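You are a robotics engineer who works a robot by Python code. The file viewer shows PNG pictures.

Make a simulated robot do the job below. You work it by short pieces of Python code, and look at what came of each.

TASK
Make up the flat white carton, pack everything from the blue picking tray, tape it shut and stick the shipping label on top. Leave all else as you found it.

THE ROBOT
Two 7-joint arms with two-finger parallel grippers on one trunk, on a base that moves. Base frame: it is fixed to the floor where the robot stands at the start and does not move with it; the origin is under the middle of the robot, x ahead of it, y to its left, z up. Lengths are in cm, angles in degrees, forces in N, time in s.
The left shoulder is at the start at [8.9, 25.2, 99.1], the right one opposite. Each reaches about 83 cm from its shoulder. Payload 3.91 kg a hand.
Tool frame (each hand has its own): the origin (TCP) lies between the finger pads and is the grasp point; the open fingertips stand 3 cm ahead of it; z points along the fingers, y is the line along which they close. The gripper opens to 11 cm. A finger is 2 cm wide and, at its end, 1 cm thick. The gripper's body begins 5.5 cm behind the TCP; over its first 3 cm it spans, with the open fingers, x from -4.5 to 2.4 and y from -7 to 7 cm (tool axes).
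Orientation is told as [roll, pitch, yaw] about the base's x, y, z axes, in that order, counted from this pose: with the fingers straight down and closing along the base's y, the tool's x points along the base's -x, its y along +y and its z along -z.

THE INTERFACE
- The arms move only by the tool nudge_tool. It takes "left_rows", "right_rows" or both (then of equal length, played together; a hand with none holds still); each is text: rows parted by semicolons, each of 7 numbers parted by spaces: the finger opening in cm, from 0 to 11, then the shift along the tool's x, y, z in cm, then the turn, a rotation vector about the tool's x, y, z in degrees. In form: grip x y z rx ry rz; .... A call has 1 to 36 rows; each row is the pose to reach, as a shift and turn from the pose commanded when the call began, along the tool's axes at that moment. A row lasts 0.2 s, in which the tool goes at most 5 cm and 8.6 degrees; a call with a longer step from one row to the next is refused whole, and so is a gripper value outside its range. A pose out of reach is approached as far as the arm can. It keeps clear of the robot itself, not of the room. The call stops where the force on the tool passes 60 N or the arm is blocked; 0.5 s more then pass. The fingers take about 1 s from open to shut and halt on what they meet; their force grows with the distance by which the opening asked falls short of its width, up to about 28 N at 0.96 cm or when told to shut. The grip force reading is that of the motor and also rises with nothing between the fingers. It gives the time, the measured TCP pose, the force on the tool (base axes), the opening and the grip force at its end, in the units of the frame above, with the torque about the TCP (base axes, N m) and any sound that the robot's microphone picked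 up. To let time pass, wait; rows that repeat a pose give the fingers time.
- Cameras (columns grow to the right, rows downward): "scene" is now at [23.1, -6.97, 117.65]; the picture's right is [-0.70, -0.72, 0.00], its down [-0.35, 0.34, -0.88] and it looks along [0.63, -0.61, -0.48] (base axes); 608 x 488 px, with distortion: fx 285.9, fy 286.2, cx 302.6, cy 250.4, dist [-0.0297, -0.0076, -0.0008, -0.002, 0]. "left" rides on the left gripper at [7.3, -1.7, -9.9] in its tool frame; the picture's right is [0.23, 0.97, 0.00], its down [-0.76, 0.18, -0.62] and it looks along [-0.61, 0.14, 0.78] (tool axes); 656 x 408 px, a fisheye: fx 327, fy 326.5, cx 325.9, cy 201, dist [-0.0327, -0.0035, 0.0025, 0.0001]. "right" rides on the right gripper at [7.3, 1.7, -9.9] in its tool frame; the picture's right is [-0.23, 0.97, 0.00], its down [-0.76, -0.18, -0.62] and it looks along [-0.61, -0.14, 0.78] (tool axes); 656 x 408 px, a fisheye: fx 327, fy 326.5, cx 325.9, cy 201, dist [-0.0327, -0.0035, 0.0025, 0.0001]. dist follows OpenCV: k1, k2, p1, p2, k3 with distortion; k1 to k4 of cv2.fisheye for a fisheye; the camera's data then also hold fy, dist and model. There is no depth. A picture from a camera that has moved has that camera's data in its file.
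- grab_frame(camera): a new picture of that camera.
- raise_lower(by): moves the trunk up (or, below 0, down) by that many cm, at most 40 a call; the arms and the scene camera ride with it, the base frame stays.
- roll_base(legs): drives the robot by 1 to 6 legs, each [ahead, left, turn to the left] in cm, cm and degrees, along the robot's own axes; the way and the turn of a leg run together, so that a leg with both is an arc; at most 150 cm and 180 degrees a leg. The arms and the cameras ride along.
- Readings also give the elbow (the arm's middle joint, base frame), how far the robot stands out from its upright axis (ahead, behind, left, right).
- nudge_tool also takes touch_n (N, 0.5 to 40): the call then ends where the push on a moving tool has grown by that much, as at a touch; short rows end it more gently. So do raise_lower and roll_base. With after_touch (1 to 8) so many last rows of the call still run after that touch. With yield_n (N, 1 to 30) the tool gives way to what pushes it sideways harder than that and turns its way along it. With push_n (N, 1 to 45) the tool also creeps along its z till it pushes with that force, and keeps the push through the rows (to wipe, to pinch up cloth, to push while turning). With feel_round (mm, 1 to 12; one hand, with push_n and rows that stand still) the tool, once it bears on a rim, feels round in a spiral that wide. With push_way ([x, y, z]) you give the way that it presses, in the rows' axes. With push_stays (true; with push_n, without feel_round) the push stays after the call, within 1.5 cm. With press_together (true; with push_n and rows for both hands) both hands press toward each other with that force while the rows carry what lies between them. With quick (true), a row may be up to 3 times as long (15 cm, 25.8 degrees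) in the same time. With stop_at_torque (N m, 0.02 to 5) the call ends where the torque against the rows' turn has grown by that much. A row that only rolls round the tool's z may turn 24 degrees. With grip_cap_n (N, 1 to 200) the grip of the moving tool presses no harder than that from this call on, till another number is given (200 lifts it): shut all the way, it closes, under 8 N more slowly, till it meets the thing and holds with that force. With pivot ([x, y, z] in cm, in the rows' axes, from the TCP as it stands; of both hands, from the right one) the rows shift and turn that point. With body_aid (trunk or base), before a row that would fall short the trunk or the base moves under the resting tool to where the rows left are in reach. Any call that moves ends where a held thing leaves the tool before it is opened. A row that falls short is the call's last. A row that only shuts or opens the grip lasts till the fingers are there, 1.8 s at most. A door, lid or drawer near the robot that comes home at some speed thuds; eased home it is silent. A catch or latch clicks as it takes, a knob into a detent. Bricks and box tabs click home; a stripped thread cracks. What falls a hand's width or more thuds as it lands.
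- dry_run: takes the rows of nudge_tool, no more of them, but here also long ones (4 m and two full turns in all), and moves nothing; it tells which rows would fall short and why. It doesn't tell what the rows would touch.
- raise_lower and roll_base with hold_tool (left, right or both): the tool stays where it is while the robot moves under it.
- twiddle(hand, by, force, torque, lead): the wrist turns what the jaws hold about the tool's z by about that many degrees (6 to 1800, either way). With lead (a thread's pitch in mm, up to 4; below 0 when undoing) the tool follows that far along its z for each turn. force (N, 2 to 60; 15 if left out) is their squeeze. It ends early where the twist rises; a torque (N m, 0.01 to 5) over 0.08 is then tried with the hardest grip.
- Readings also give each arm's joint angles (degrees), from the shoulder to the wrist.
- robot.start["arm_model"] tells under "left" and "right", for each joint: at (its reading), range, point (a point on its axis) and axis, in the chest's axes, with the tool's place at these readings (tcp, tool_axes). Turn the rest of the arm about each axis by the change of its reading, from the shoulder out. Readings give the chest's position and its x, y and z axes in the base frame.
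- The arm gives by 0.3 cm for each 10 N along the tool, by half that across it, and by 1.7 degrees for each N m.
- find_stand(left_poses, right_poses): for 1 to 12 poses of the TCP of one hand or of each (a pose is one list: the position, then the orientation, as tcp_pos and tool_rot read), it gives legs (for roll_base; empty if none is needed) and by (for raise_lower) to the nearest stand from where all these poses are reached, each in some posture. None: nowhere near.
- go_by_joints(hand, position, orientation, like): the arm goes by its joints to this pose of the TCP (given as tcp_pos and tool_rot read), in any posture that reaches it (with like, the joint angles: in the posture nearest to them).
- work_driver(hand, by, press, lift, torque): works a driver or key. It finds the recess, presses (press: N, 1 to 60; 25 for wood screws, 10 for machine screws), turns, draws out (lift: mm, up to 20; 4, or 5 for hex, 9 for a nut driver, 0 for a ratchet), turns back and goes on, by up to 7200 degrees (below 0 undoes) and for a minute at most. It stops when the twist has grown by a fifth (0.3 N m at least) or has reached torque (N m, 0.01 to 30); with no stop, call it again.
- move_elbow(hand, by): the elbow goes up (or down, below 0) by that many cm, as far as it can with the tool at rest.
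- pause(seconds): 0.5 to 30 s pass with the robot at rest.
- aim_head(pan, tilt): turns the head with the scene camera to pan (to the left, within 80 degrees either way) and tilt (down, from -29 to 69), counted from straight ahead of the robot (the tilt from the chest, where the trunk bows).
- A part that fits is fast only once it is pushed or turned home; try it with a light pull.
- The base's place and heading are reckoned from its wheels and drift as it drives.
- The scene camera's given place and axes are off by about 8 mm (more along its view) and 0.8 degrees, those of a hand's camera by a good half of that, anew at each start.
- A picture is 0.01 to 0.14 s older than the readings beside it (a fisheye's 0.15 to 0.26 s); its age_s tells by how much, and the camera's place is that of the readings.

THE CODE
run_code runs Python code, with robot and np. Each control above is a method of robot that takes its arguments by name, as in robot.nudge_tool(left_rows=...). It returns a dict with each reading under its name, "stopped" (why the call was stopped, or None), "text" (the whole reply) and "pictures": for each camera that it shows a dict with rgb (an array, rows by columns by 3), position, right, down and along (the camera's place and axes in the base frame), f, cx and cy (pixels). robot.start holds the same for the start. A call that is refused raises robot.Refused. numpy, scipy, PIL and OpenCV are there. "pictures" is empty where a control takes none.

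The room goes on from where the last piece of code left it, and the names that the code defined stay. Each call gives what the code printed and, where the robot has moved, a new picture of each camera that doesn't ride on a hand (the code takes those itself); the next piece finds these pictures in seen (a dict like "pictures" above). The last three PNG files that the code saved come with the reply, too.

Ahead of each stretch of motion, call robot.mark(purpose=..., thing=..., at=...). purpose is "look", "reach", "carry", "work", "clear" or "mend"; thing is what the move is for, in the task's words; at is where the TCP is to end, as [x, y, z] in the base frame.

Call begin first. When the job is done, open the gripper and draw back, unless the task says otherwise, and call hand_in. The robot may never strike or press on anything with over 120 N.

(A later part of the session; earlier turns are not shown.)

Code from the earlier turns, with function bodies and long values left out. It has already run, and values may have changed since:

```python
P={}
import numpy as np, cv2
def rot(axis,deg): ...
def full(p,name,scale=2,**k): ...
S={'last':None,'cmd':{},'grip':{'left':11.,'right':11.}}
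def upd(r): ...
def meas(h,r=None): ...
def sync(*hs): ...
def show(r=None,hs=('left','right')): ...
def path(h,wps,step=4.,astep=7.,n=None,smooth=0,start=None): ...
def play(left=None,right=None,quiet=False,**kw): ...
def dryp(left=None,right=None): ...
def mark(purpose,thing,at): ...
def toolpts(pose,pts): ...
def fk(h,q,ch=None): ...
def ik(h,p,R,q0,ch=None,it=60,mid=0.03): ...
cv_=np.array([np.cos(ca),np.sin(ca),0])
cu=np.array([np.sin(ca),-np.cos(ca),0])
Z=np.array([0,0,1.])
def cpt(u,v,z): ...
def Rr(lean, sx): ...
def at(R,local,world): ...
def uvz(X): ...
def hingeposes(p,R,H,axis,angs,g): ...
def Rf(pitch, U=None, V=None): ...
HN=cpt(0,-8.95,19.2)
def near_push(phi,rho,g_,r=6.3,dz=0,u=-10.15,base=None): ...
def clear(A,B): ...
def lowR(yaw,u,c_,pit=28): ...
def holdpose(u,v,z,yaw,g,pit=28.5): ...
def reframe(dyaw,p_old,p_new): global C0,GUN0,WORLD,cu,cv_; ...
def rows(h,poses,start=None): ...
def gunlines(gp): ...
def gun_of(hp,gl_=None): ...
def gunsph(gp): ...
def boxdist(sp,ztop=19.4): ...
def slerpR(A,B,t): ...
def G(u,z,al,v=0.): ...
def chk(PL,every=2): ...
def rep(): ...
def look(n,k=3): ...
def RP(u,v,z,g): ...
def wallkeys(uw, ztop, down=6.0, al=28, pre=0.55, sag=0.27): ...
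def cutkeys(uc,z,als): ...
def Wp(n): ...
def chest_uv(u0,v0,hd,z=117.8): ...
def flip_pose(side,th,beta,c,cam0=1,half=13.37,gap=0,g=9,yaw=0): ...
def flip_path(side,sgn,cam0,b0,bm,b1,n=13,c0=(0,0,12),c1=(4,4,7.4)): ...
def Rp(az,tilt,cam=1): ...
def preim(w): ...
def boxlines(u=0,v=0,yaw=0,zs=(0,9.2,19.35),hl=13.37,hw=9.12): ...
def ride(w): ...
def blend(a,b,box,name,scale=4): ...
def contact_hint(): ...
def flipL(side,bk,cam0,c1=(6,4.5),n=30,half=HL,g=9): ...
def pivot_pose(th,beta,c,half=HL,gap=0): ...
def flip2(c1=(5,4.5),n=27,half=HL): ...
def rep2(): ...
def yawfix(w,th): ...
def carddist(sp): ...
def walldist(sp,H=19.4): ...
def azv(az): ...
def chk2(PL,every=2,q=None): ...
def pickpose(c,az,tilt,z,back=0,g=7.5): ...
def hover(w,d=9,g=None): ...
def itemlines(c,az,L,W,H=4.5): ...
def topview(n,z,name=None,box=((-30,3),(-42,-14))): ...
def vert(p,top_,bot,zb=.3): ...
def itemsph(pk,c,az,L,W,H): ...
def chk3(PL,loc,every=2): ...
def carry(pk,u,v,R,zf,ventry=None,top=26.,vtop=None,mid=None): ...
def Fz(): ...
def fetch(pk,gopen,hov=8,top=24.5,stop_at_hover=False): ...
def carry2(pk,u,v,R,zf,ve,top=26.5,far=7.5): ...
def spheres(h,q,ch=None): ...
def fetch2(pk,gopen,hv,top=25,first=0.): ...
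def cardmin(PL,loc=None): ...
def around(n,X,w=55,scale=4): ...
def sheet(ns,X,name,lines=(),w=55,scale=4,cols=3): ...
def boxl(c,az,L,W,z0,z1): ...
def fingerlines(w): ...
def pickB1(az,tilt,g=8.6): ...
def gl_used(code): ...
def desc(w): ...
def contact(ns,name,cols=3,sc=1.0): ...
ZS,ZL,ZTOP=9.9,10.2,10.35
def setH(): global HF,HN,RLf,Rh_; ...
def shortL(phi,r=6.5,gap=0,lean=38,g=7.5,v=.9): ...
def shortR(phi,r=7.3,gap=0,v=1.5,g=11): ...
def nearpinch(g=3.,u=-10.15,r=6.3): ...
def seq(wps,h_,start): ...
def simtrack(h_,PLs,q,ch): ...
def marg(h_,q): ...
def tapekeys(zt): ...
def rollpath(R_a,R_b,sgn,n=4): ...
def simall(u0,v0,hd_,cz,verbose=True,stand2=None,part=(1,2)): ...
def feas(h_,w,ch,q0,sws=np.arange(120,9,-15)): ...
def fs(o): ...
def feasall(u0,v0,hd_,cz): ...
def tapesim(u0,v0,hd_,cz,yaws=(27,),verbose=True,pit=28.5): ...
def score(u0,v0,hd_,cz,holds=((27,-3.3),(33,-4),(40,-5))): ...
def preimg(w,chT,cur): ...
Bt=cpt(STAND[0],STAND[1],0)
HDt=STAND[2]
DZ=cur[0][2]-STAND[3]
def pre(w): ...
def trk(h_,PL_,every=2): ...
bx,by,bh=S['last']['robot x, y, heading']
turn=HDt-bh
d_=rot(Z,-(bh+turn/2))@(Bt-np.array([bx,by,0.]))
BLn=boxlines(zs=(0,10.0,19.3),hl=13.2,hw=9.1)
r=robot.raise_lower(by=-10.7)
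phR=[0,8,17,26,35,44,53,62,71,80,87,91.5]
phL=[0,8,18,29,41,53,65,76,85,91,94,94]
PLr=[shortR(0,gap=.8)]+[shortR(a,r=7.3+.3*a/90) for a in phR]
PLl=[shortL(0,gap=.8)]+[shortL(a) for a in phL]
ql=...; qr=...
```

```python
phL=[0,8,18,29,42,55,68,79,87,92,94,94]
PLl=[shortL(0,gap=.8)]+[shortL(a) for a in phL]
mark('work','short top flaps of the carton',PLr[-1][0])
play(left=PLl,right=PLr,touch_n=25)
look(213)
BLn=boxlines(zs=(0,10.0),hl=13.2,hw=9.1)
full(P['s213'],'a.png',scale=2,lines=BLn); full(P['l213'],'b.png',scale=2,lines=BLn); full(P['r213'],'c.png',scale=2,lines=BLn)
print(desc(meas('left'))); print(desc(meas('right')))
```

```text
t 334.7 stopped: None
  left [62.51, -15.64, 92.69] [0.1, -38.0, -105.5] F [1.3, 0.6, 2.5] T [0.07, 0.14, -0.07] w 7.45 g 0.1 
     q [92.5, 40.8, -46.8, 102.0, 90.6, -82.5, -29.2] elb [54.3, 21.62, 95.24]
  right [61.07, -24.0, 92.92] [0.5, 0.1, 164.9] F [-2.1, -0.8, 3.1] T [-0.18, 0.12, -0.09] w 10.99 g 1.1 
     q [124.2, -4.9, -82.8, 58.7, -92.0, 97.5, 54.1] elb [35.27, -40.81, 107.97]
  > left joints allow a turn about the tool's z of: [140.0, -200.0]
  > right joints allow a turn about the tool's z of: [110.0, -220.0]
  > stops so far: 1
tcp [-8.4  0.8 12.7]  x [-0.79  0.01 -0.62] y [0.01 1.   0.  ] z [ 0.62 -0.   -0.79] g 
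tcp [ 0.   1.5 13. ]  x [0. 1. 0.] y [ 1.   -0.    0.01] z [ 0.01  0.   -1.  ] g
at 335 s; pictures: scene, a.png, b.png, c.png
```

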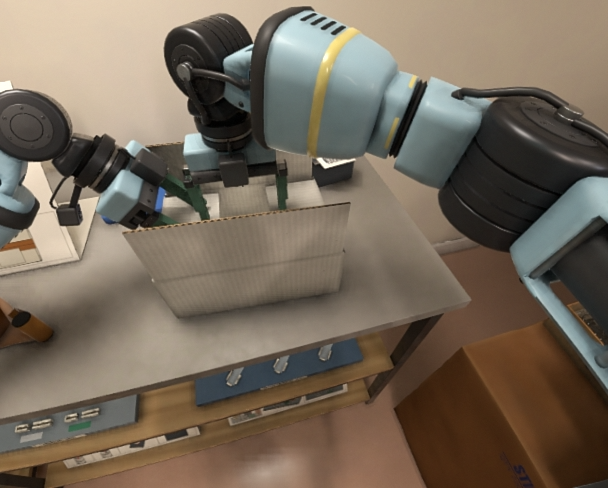

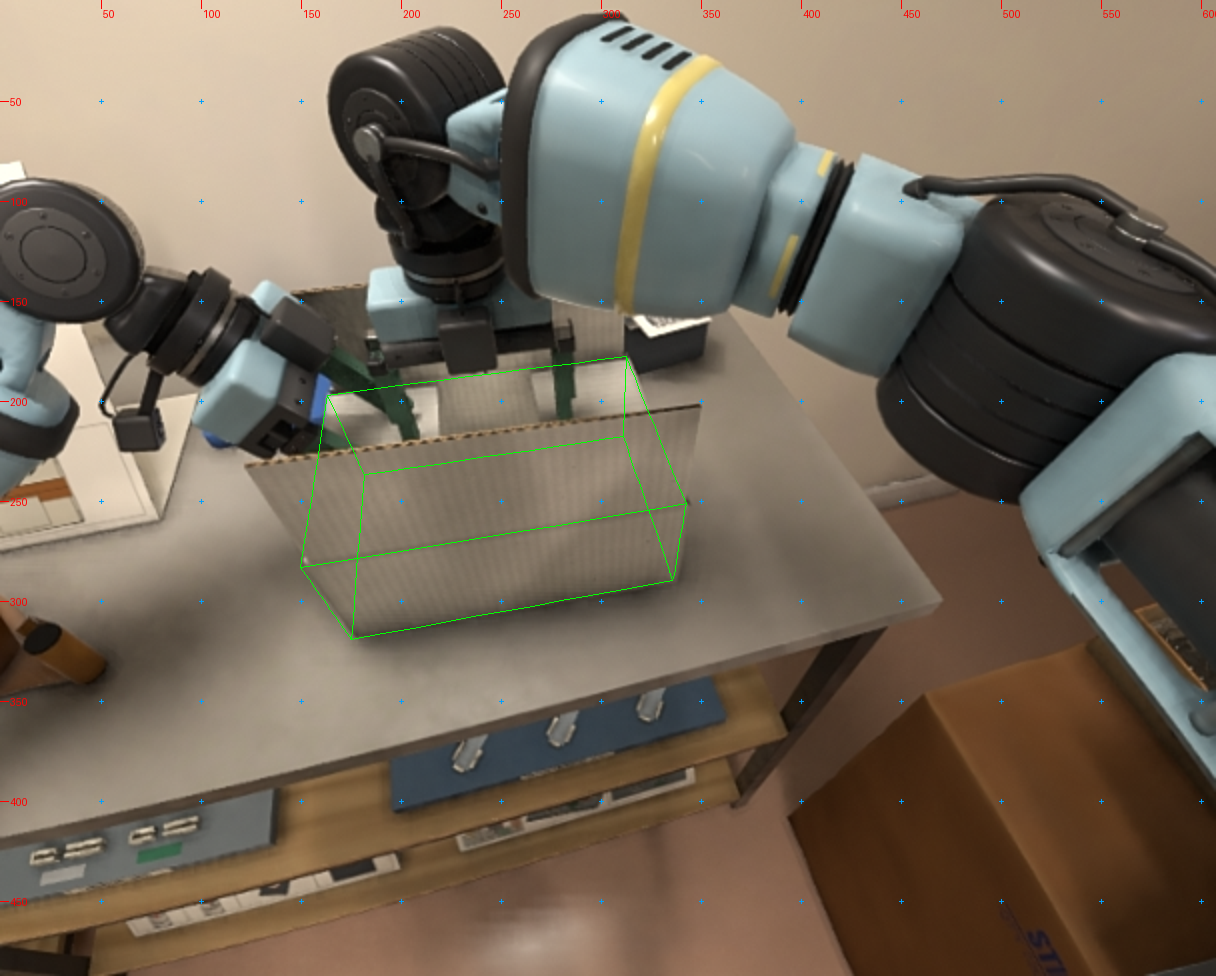

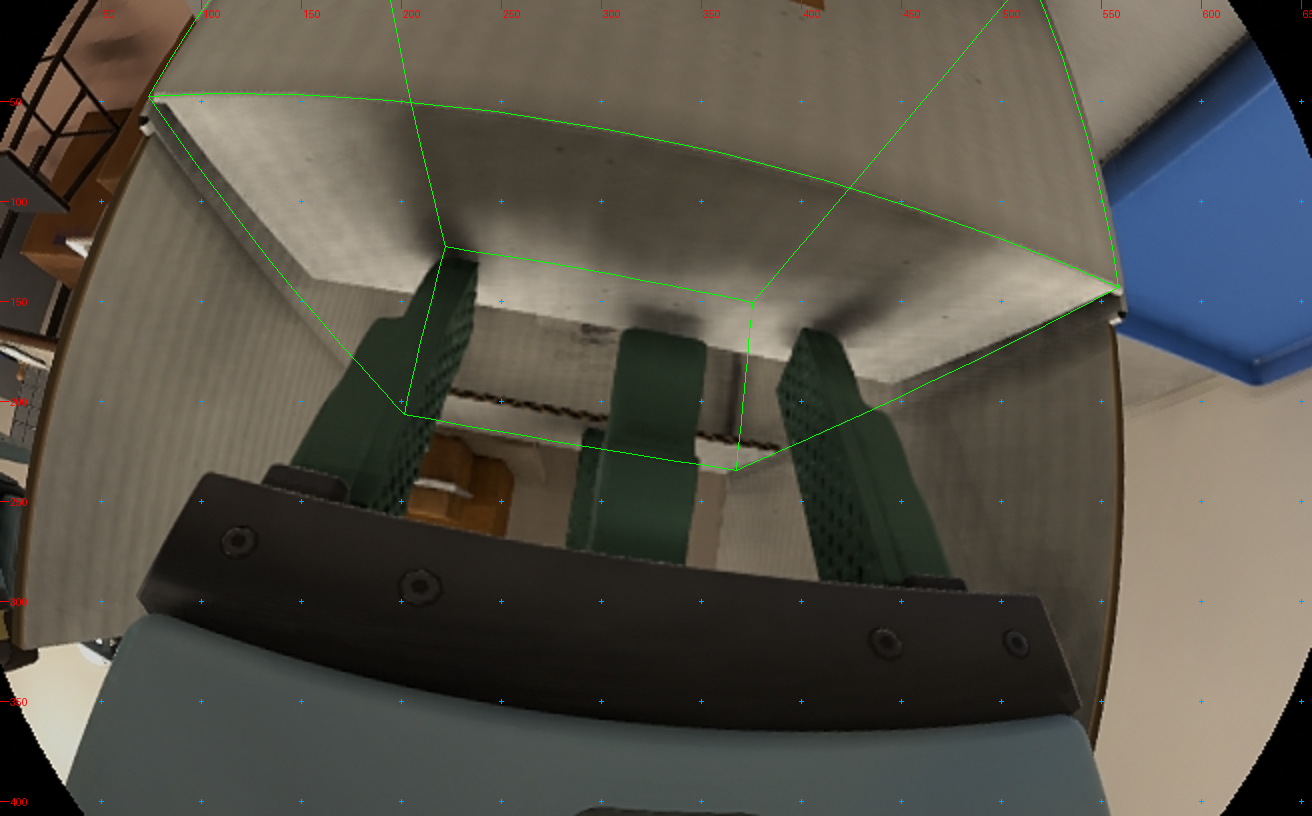

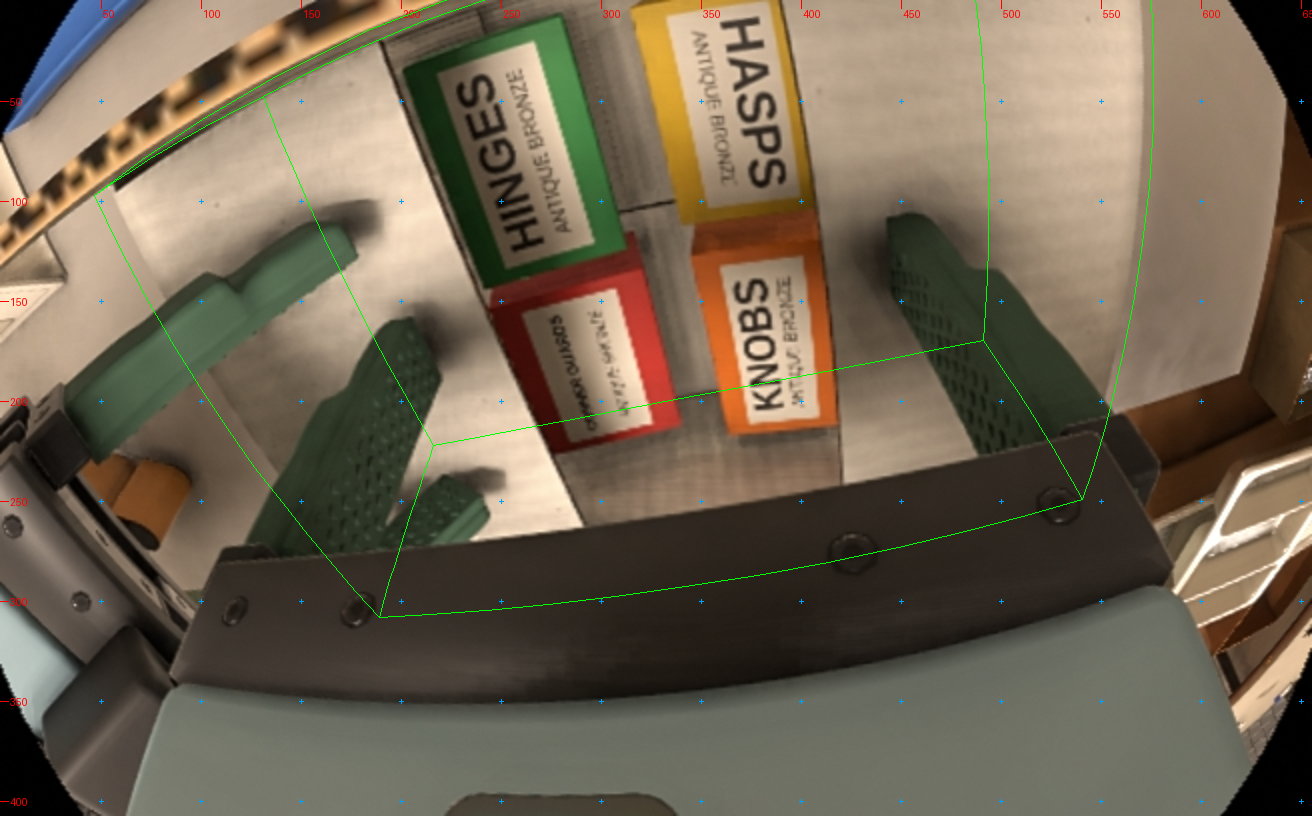

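```python
RLf=Rr(36,-1)
wP=nearpinch(g=3.4)
p0_,Rl_=S['cmd']['left']
wl=[(p0_-4*Rl_[:,2]+[0,0,.3],Rl_,7.5),(cpt(-16.5,0,21),RLf,6),(cpt(-17.5,-6,22.5),RLf,4),hover(wP,6),hover(wP,3),wP]
PLa=path('left',wl,step=3.2,astep=7,smooth=1)
PLb=hingeposes(wP[0],wP[1],HN,-cu,[5,11,17,23,29,35,40],0)
PLc=[near_push(40,40,1.6),near_push(42,38,3.6),near_push(49,31,3.8),near_push(57,24,3.8),near_push(65,17,3.8),near_push(73,10,3.8),near_push(80,3,3.8),near_push(86,-4,3.8),near_push(90,-9,3.8,dz=-.15),near_push(90,-9,2.5,dz=-.25),near_push(90,-6,1.2,dz=-.3),near_push(90,-3,0.3,dz=-.35)]
def flapd(sp):  # distance to the standing near flap
    b=(99,)
    for n,p,r in sp:
        x=uvz(p); b=min(b,(round(np.linalg.norm([max(0,abs(x[0])-13),x[1]+9,max(0,x[2]-19.3)])-r-.17,1),n))
    return b
def fing(w): return [('fing',p,.5) for p in toolpts(w,[[x,s*(w[2]/2+.5),z] for x in (-.5,.5) for s in (-1,1) for z in (2.5,0,-2.5,-5)])]
ql=np.array(S['last']['left_joint angles'],float); SR=spheres('right',np.array(S['last']['right_joint angles'],float))+fing(meas('right')+(11,))
for i,w in enumerate(PLa+PLb+PLc):
    ql,ep,er=ik('left',w[0],w[1],ql,it=16,mid=0.); sl=spheres('left',ql)+fing(w)
    print(i,uvz(w[0]).round(1),ql.round(0).astype(int).tolist(),'%.1f'%ep,uvz(fk('left',ql)[2][3]).round(0),'R %.1f %s/%s'%clear(sl,SR),'flap %.1f %s'%flapd(sl) if i<len(PLa) else '','card %.0f'%carddist(sl)[0])
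dryp(left=PLa+PLb+PLc)
```

```text
0 [-10.3   0.8  15.1] [94, 43, -45, 102, 94, -85, -29] 0.0 [-44. -17.  16.] R 2.9 fing/fing flap 3.3 body card 15
1 [-12.5   0.6  17.4] [96, 45, -43, 103, 97, -88, -29] 0.0 [-45. -17.  18.] R 4.3 fing/fing flap 4.9 fing card 16
2 [-14.7   0.1  19.4] [98, 48, -42, 103, 99, -91, -29] 0.0 [-46. -17.  19.] R 5.8 fing/body flap 4.7 fing card 16
3 [-16.3  -1.4  21. ] [98, 51, -40, 106, 102, -92, -28] 0.0 [-47. -18.  20.] R 6.8 fing/body flap 3.8 fing card 17
4 [-17.   -3.9  22. ] [98, 53, -38, 111, 104, -92, -25] 0.0 [-49. -19.  20.] R 7.4 fing/body flap 2.6 fing card 19
5 [-16.4  -6.5  23. ] [98, 55, -37, 116, 106, -92, -20] 0.0 [-49. -20.  20.] R 7.5 fing/body flap 1.9 fing card 22
6 [-14.9  -8.3  23.4] [99, 53, -38, 120, 106, -91, -15] 0.0 [-49. -19.  21.] R 7.1 fing/body flap 1.8 fing card 24
7 [-13.   -8.9  22. ] [98, 52, -39, 122, 103, -89, -13] 0.0 [-48. -19.  20.] R 6.0 fing/body flap 1.5 fing card 24
8 [-11.1  -9.   19.5] [96, 50, -42, 123, 99, -87, -12] 0.0 [-47. -18.  19.] R 5.3 fing/body flap 1.5 fing card 24
9 [-11.1  -8.2  19.5] [97, 48, -42, 118, 102, -89, -12] 0.0 [-46. -18.  18.] R 5.2 body/body  card 23
10 [-11.1  -7.2  19.3] [97, 46, -43, 113, 106, -91, -13] 0.0 [-45. -17.  18.] R 4.7 body/body  card 21
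11 [-11.1  -6.3  19.1] [98, 45, -44, 108, 109, -93, -13] 0.0 [-44. -17.  18.] R 4.5 body/body  card 19
12 [-11.1  -5.4  18.8] [98, 43, -44, 102, 112, -95, -13] 0.0 [-43. -16.  18.] R 4.3 body/body  card 17
13 [-11.1  -4.5  18.3] [98, 41, -45, 97, 115, -98, -13] 0.0 [-42. -16.  18.] R 4.3 fing/body  card 15
14 [-11.1  -3.7  17.8] [98, 39, -46, 91, 118, -100, -13] 0.0 [-42. -15.  17.] R 4.1 fing/body  card 12
15 [-11.1  -3.   17.3] [98, 38, -47, 86, 120, -102, -12] 0.0 [-41. -15.  17.] R 4.1 fing/body  card 11
16 [-11.1  -2.5  16.9] [98, 37, -47, 85, 120, -102, -13] 0.0 [-40. -15.  17.] R 4.0 fing/fing  card 10
17 [-11.1  -1.6  16.3] [98, 37, -47, 84, 118, -102, -16] 0.0 [-40. -15.  17.] R 2.8 fing/fing  card 10
18 [-11.1  -1.2  16.1] [98, 38, -47, 87, 114, -100, -19] 0.0 [-41. -15.  17.] R 2.5 fing/fing  card 11
19 [-11.1  -0.8  15.8] [98, 39, -47, 90, 109, -97, -22] 0.0 [-42. -15.  17.] R 2.3 fing/fing  card 12
20 [-11.1  -0.7  15.3] [97, 41, -47, 95, 105, -94, -24] 0.0 [-42. -16.  17.] R 2.3 fing/fing  card 13
21 [-11.1  -0.6  14.8] [96, 43, -47, 99, 100, -90, -25] 0.0 [-43. -16.  17.] R 2.3 fing/fing  card 14
22 [-11.1  -0.8  14.4] [94, 45, -46, 104, 96, -86, -27] 0.0 [-44. -17.  17.] R 2.3 fing/fing  card 16
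23 [-11.1  -1.   13.9] [93, 47, -46, 110, 91, -82, -27] 0.0 [-45. -18.  16.] R 2.3 fing/fing  card 16
24 [-11.1  -1.3  13.5] [91, 48, -46, 113, 86, -79, -28] 0.0 [-46. -19.  16.] R 2.4 fing/fing  card 16
25 [-11.1  -1.9  13.3] [91, 49, -46, 115, 86, -79, -27] 0.0 [-47. -19.  16.] R 2.6 fing/fing  card 17
26 [-11.1  -2.4  13.1] [91, 49, -46, 114, 88, -80, -26] 0.0 [-46. -19.  16.] R 3.1 fing/fing  card 17
27 [-11.1  -2.7  13. ] [91, 48, -46, 113, 91, -81, -25] 0.0 [-46. -19.  16.] R 3.6 fing/fing  card 17
28 of 28 rows: every row is in reach
at 335 s; pictures: scene
```

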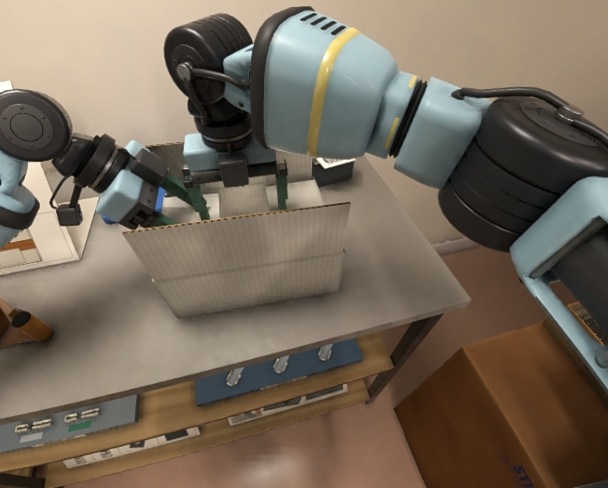

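```python
mark('reach','near long flap of the carton',wP[0])
play(left=PLa)
look(214); 
BLn=boxlines(zs=(0,10.0,19.3),hl=13.2,hw=9.1)
full(P['l214'],'b.png',scale=2,lines=BLn); full(P['r214'],'c.png',scale=2,lines=BLn)
print(desc(meas('left')))
```

```text
t 337.0 stopped: None
  left [53.78, -10.55, 99.41] [0.0, -35.8, -105.0] F [0.7, -0.9, 0.6] T [0.03, -0.02, -0.01] w 3.44 g 0.0 
     q [96.4, 49.5, -41.9, 122.9, 98.8, -87.1, -11.8] elb [54.14, 26.37, 98.46]
  > left joints allow a turn about the tool's z of: [160.0, -180.0]
  > stops so far: 1
tcp [-11.1  -9.   19.5]  x [-0.81 -0.   -0.58] y [-0.  1.  0.] z [ 0.58  0.   -0.81] g
at 337 s; pictures: scene, b.png, c.png
```

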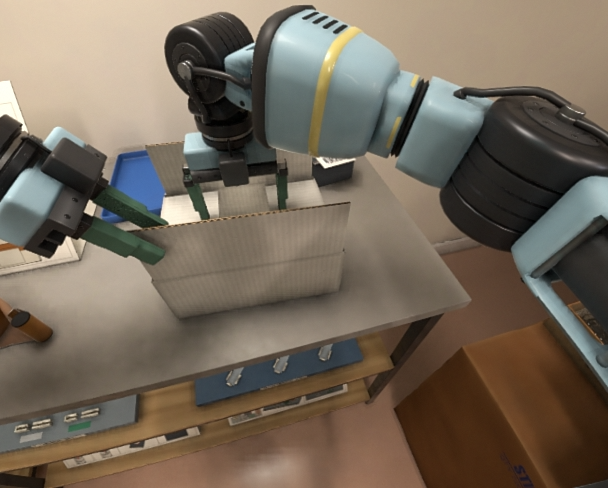

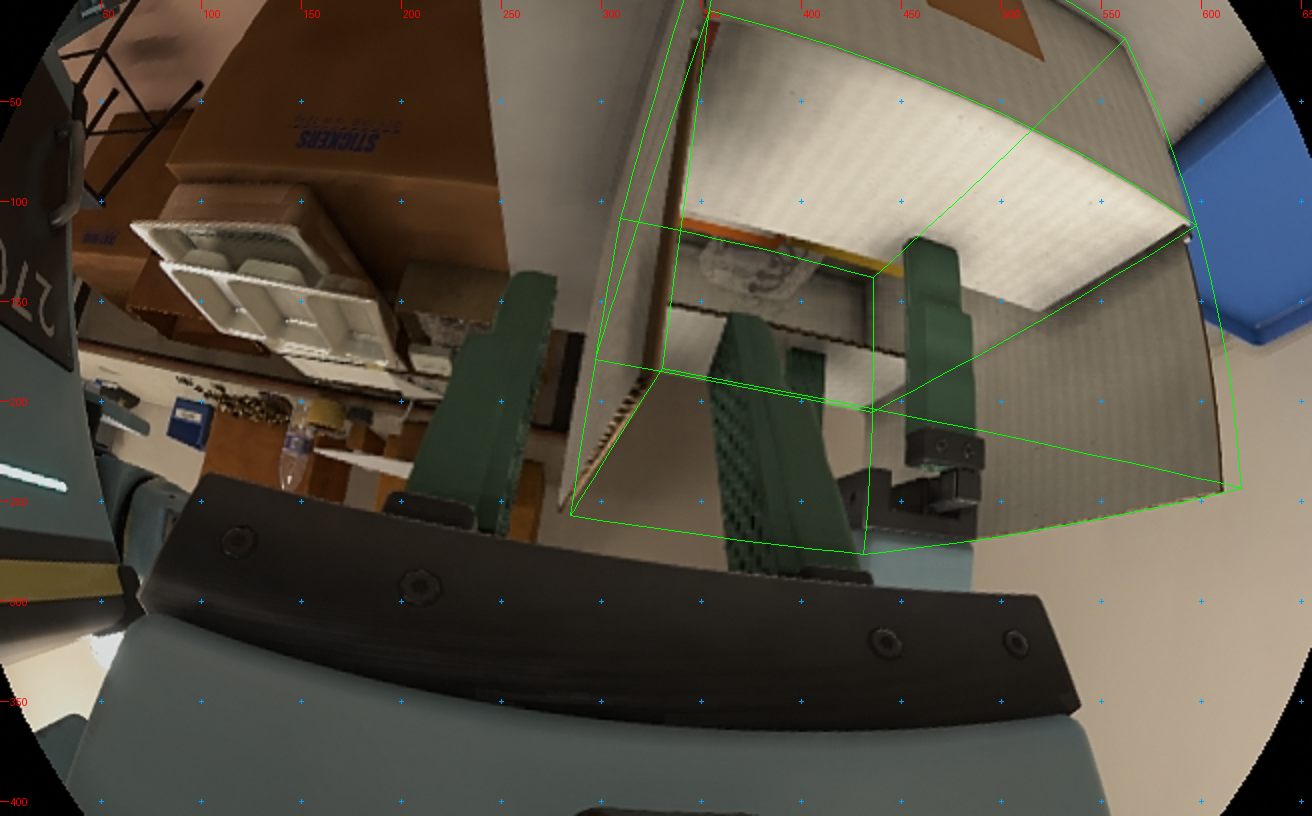

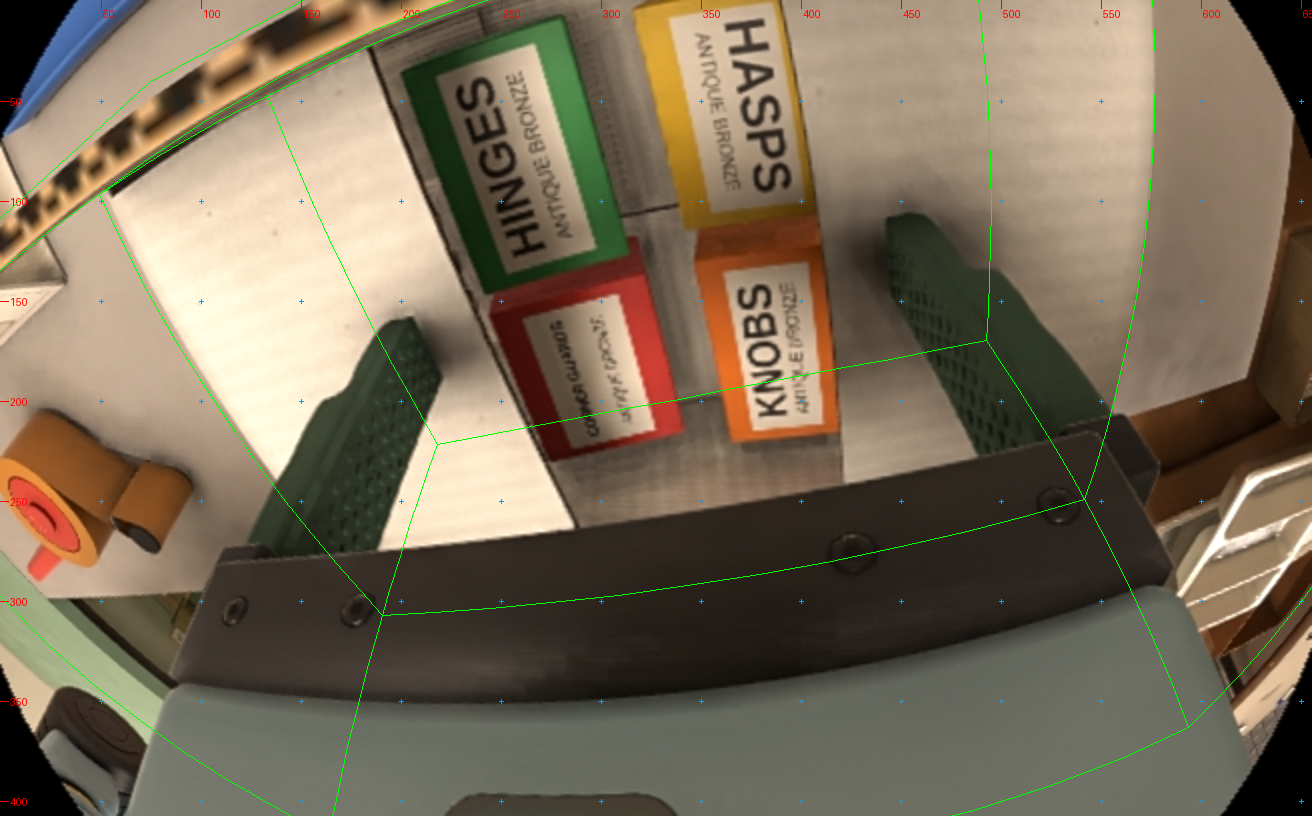

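```python
HN=cpt(0,-9.12,ZL)
wP=nearpinch(g=0)
mark('work','near long flap of the carton',near_push(90,-3,0.3)[0])
play(left=[wP],grip_cap_n=200,quiet=True)
PLb=hingeposes(wP[0],wP[1],HN,-cu,[4,10,16,22,28,33,37],0)
play(left=PLb,touch_n=25)
look(215); full(P['s215'],'a.png',scale=2,lines=boxlines(zs=(0,10.0),hl=13.2,hw=9.1)); full(P['r215'],'c.png',scale=2,lines=boxlines(zs=(0,10.0),hl=13.2,hw=9.1))
show()
```

```text
t 340.4 stopped: None
  left [58.82, -11.93, 97.74] [-42.5, -27.9, -82.5] F [-1.9, -1.2, 5.4] T [0.08, -0.09, -0.19] w 0.27 g 28.3 
     q [98.1, 38.7, -46.6, 89.7, 119.1, -101.0, -12.9] elb [55.86, 19.95, 97.45]
  > left joints allow a turn about the tool's z of: [160.0, -200.0]
  > stops so far: 1
t 340.4 stopped: None
  left [58.82, -11.93, 97.74] [-42.5, -27.9, -82.5] F [-1.9, -1.2, 5.4] T [0.08, -0.09, -0.19] w 0.27 g 28.3 
     q [98.1, 38.7, -46.6, 89.7, 119.1, -101.0, -12.9] elb [55.86, 19.95, 97.45]
  right [61.05, -23.98, 92.86] [0.2, 0.0, 164.9] F [0.6, -1.2, 3.8] T [-0.05, -0.01, -0.05] w 10.98 g 0.3 
     q [124.3, -4.7, -82.7, 59.0, -91.9, 97.3, 54.2] elb [35.52, -41.1, 108.21]
  > left joints allow a turn about the tool's z of: [160.0, -200.0]
  > stops so far: 1
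at 340 s; pictures: scene, a.png, c.png
```

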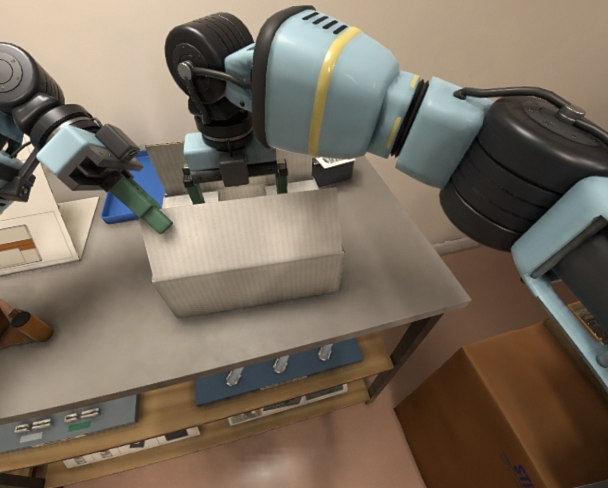

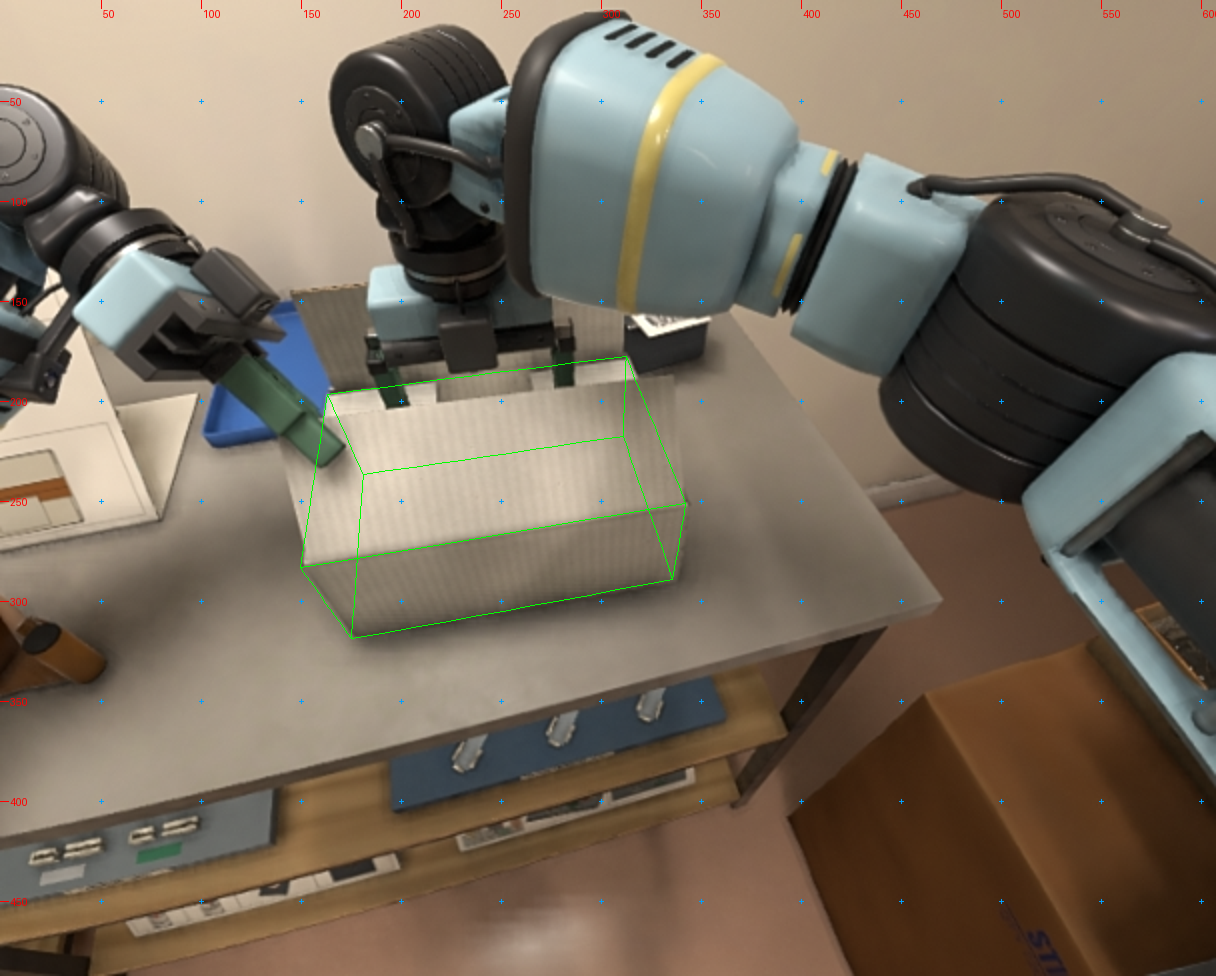

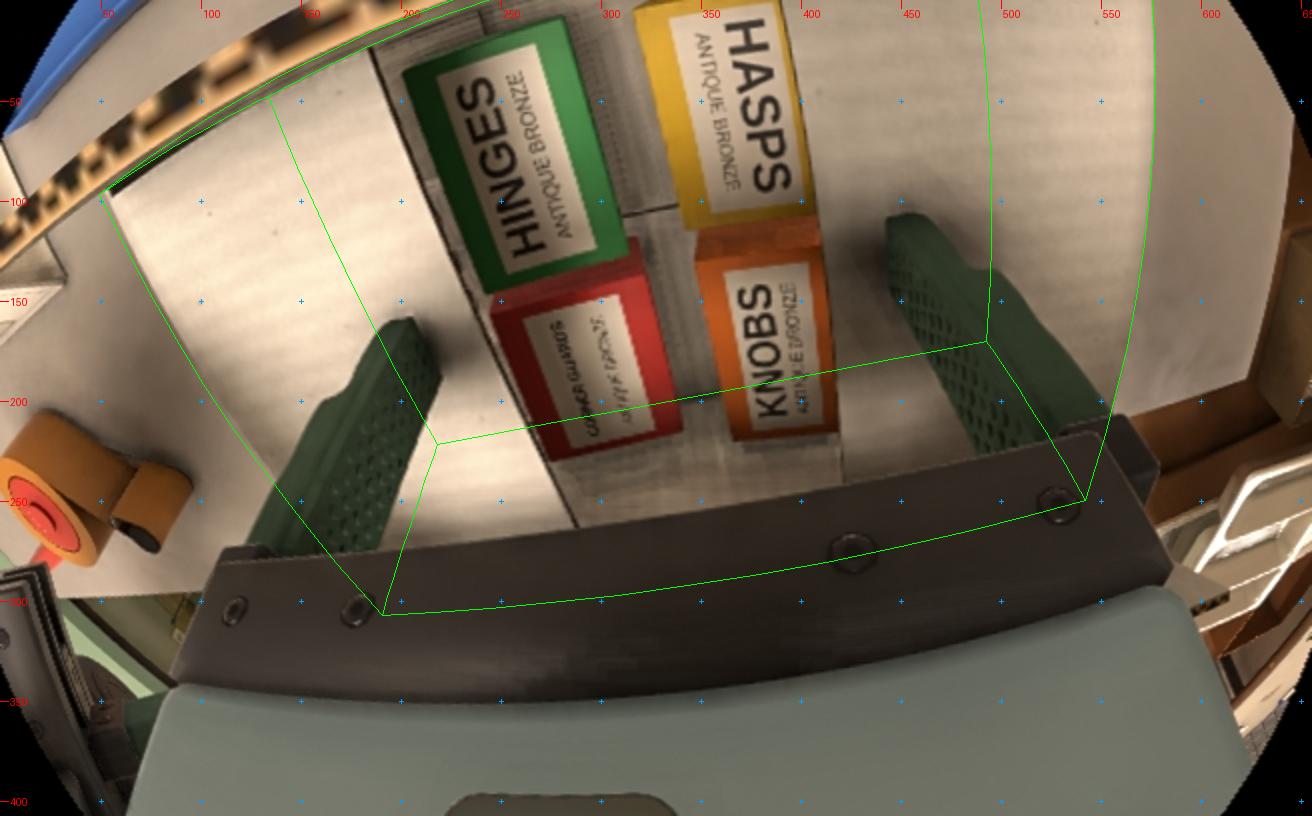

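```python
PLc=[near_push(37,37,1.4),near_push(38,36,2.6),near_push(41,33,3.8),near_push(49,28,3.8),near_push(57,22,3.8),near_push(65,16,3.8),near_push(73,9,3.8),near_push(80,2,3.8),near_push(86,-4,3.8),near_push(90,-9,3.8,dz=-.15),near_push(90,-9,2.5,dz=-.25),near_push(90,-7,1.2,dz=-.3),near_push(90,-4,0.3,dz=-.35)]
mark('work','near long flap of the carton',PLc[-1][0])
play(left=PLc,touch_n=25)
look(216); BL0=boxlines(zs=(0,10.0),hl=13.2,hw=9.1)
full(P['s216'],'a.png',scale=2,lines=BL0); full(P['l216'],'b.png',scale=2,lines=BL0); full(P['r216'],'c.png',scale=2,lines=BL0)
print(desc(meas('left')),desc(PLc[-1])); show(hs=('right',))
```

```text
t 343.7 stopped: None
  left [59.69, -12.24, 93.32] [5.7, -36.3, -108.5] F [4.0, -3.1, 11.6] T [-0.2, -0.06, 0.01] w 0.23 g 0.0 
     q [90.8, 48.6, -45.6, 113.9, 90.0, -80.5, -25.6] elb [53.45, 26.26, 96.18]
  > left joints allow a turn about the tool's z of: [140.0, -190.0]
  > stops so far: 1
tcp [-11.   -2.8  13.4]  x [-0.8   0.05 -0.59] y [0.   1.   0.08] z [ 0.59  0.06 -0.8 ] g  tcp [-11.1  -2.9  13. ]  x [-0.81  0.04 -0.59] y [0.   1.   0.07] z [ 0.59  0.06 -0.81] g 0.3
t 343.7 stopped: None
  right [61.03, -23.96, 92.85] [0.2, -0.1, 164.9] F [-0.9, 0.2, 5.2] T [0.03, -0.01, -0.05] w 10.97 g 0.0 
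     q [124.3, -4.7, -82.6, 59.1, -91.8, 97.4, 54.3] elb [35.52, -41.1, 108.21]
  > left joints allow a turn about the tool's z of: [140.0, -190.0]
  > stops so far: 1
at 344 s; pictures: scene, a.png, b.png, c.png
```

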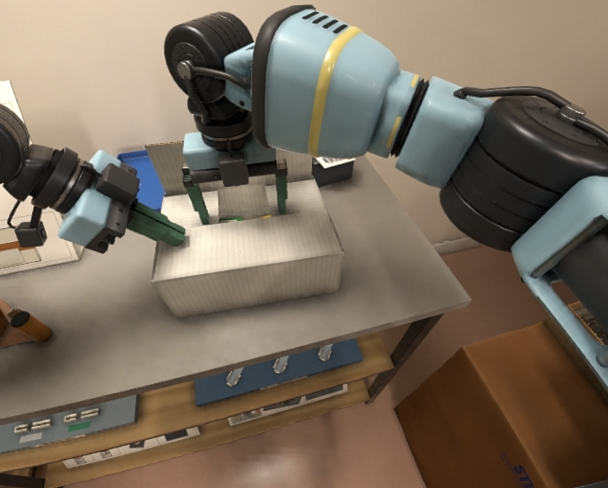

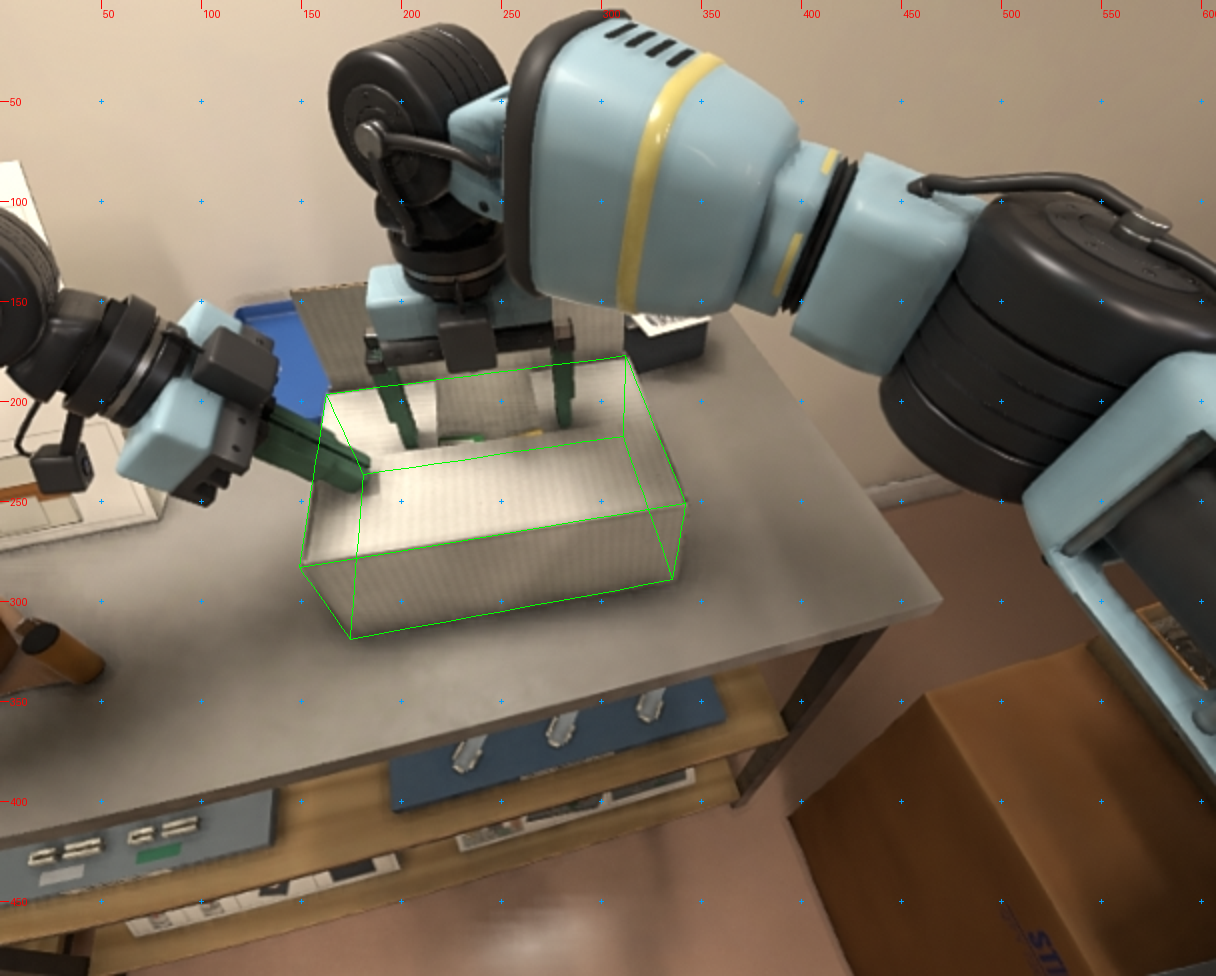

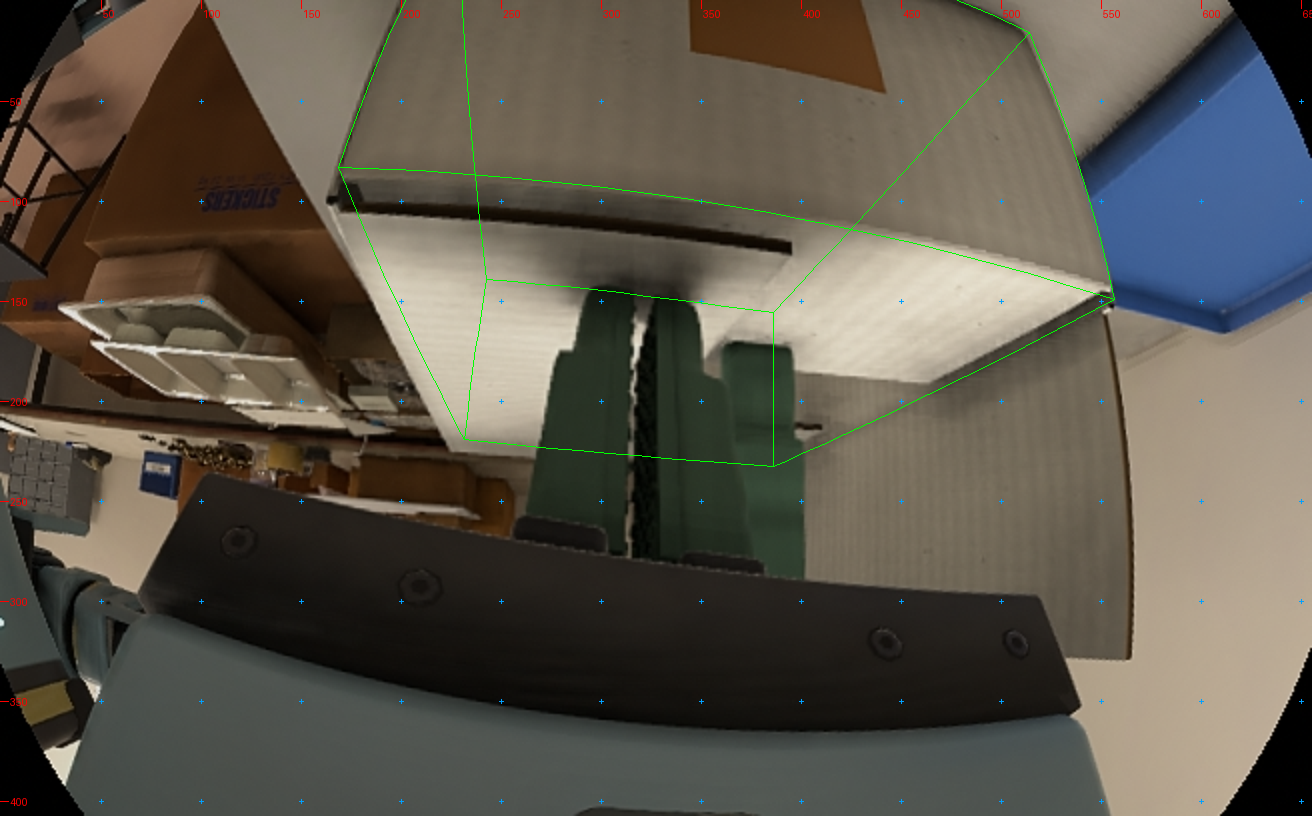

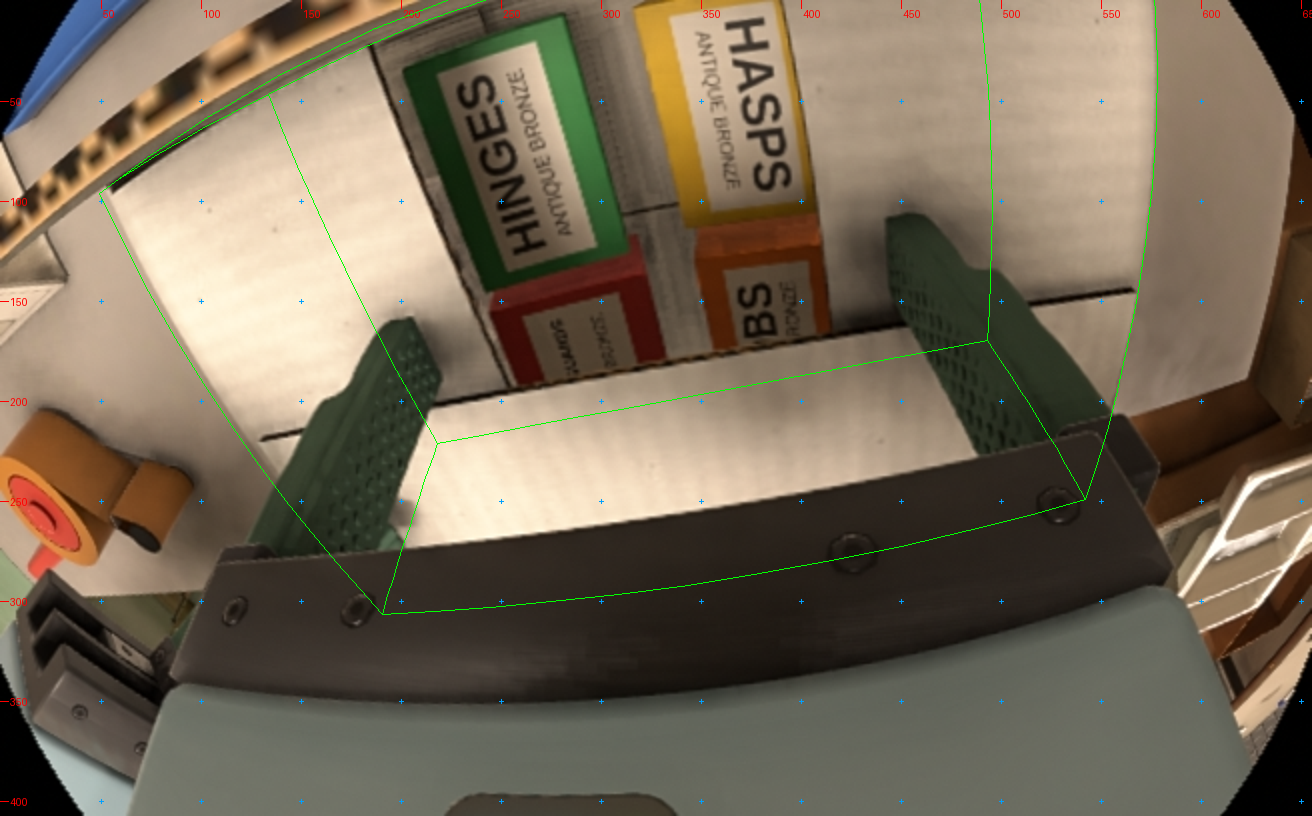

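```python
HF=cpt(0,8.98,ZL)
def fbox(w,s):   # points on one finger (s=+1: +y finger)
    g_=w[2]; pts=[]
    for z in np.linspace(3,-5,33):
        th=1.0 if z>0 else 1.7
        for x in np.linspace(-1,1,5):
            for y in (0,th/2,th): pts.append([x,s*(g_/2+y),z])
    return toolpts(w,pts)
def flapco(X,phi):
    t=np.radians(phi); e=-np.sin(t)*cv_+np.cos(t)*Z; n=np.cos(t)*cv_+np.sin(t)*Z; d=np.array(X)-HF
    return d@e,d@n
def FH(phi,pitch,yaw,g_,uc=-.3,r=7.3,gap=0):
    R=rot(Z,yaw)@Rf(pitch); t=np.radians(phi); e=-np.sin(t)*cv_+np.cos(t)*Z; n=np.cos(t)*cv_+np.sin(t)*Z
    p=at(R,[-1,g_/2+.5,3],HF+uc*cu+r*e+.17*n)
    rr,nn=flapco(fbox((p,R,g_),1),phi); m=nn[rr<=9.05].min()
    return (p+(.17+gap-m)*n,R,g_)
keys=[(0,70,30,8),(8,69,30,8),(17,67,30,7.6),(26,63,31,7),(35,58,32,6.3),(44,53,33,5.7),(53,48,34,5.2),(62,43,35,5),(71,38,35,5),(79,33,35,5),(85,30,35,5),(90,28.5,35,5)]
PF=[FH(*k) for k in keys]
h0=FH(0,70,30,8,gap=.9)
SLs=spheres('left',np.array(S['last']['left_joint angles'],float))+fing(meas('left')+(0.3,))
qr=np.array(S['last']['right_joint angles'],float)
pr_,Rr_=S['cmd']['right']
PA=path('right',[(pr_+[0,0,5],Rr_,11),(cpt(-.8,3.5,24),slerpR(Rr_,h0[1],.6),9),(h0[0]+[0,0,4.2]-.6*cv_,h0[1],8),(h0[0]+[0,0,2.2],h0[1],8),h0],step=3.2,astep=7,smooth=1)
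for i,w in enumerate(PA+PF):
    phi=0 if i<len(PA) else keys[i-len(PA)][0]
    qr,ep,er=ik('right',w[0],w[1],qr,it=16,mid=0.); o=[]
    for s in (1,-1):
        rr,nn=flapco(fbox(w,s),phi); o.append(np.min(np.hypot(np.maximum(rr-9.05,0),np.maximum(abs(nn)-.17,0))))
    sp=spheres('right',qr); rr,nn=flapco([p for n,p,r in sp],phi); db=np.min(np.hypot(np.maximum(rr-9.05,0),nn)-[r for n,p,r in sp])
    print(i,phi,uvz(w[0]).round(1),qr.round(0).astype(int).tolist(),'%.1f'%ep,'fingers-flap %.2f %.2f body %.1f'%(o[0],o[1],db),'L %.1f %s/%s'%clear(sp+fing(w),SLs))
print([uvz(x).round(1) for x in toolpts(PF[-1],[[-1,3,3],[-1,-3,3]])])
dryp(right=PA+PF)
```

```text
0 0 [-0.   1.5 15.7] [127, -5, -81, 58, -91, 99, 54] 0.0 fingers-flap 6.27 6.27 body 4.7 L 3.6 fing/fing
1 0 [-0.1  1.8 18.1] [129, -6, -80, 56, -90, 101, 52] 0.0 fingers-flap 5.87 6.13 body 7.1 L 4.9 fing/fing
2 0 [-0.3  2.2 20.1] [131, -5, -79, 57, -91, 99, 47] 0.0 fingers-flap 4.68 5.96 body 8.2 L 5.2 fing/body
3 0 [-0.5  2.8 21.9] [132, -5, -78, 58, -92, 98, 42] 0.0 fingers-flap 3.46 5.63 body 9.3 L 5.2 fing/body
4 0 [-1.   3.7 23.4] [133, -5, -78, 57, -92, 96, 36] 0.0 fingers-flap 2.40 5.22 body 10.2 L 5.0 fing/body
5 0 [-2.   5.1 24.2] [134, -7, -77, 54, -94, 93, 29] 0.0 fingers-flap 2.19 4.47 body 10.4 L 4.7 fing/body
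6 0 [-3.2  6.8 24.3] [134, -9, -77, 49, -95, 89, 22] 0.0 fingers-flap 1.84 3.37 body 9.8 L 4.5 fing/body
7 0 [-4.   8.  23.1] [133, -10, -77, 47, -96, 86, 18] 0.0 fingers-flap 1.15 1.74 body 8.2 L 4.7 fing/body
8 0 [-4.2  8.5 20.7] [130, -11, -79, 47, -97, 84, 18] 0.0 fingers-flap 0.84 0.61 body 5.7 L 4.8 fing/body
9 0 [-4.2  7.6 20.7] [130, -9, -79, 51, -97, 84, 21] 0.0 fingers-flap 0.00 1.51 body 6.0 L 4.3 fing/body
10 8 [-4.1  6.3 20.7] [130, -6, -79, 58, -98, 84, 25] 0.0 fingers-flap 0.00 1.61 body 6.1 L 3.6 fing/body
11 17 [-3.9  4.9 20.5] [129, -2, -79, 66, -99, 83, 30] 0.0 fingers-flap 0.00 1.46 body 6.1 L 3.5 fing/body
12 26 [-3.5  3.7 20.1] [128, 2, -79, 76, -102, 79, 34] 0.0 fingers-flap 0.00 1.13 body 5.9 L 4.0 fing/body
13 35 [-3.   2.5 19.5] [126, 7, -80, 85, -106, 75, 38] 0.0 fingers-flap 0.00 0.71 body 5.7 L 4.8 fing/body
14 44 [-2.6  1.5 18.7] [125, 10, -80, 92, -111, 71, 42] 0.0 fingers-flap 0.00 0.54 body 5.4 L 5.0 fing/fing
15 53 [-2.2  0.6 17.8] [122, 14, -81, 99, -117, 67, 45] 0.0 fingers-flap 0.00 0.62 body 5.2 L 4.6 fing/fing
16 62 [-1.9 -0.3 16.7] [120, 17, -82, 104, -124, 64, 49] 0.0 fingers-flap 0.00 0.81 body 4.9 L 4.0 fing/fing
17 71 [-1.8 -1.  15.5] [117, 19, -83, 109, -133, 61, 53] 0.0 fingers-flap 0.00 1.00 body 4.7 L 3.4 fing/fing
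18 79 [-1.6 -1.5 14.3] [113, 21, -84, 112, -142, 58, 57] 0.0 fingers-flap 0.00 1.13 body 4.5 L 3.0 fing/fing
19 85 [-1.6 -1.7 13.4] [111, 22, -84, 114, -148, 57, 59] 0.0 fingers-flap 0.00 1.24 body 4.5 L 2.8 fing/fing
20 90 [-1.5 -1.8 12.7] [109, 22, -85, 114, -151, 56, 60] 0.0 fingers-flap 0.00 1.29 body 4.5 L 2.7 fing/fing
[array([-0.3,  1.7, 10.4]), array([-5.2, -1.8, 10.4])]
21 of 21 rows: every row is in reach
at 344 s; pictures: scene
```

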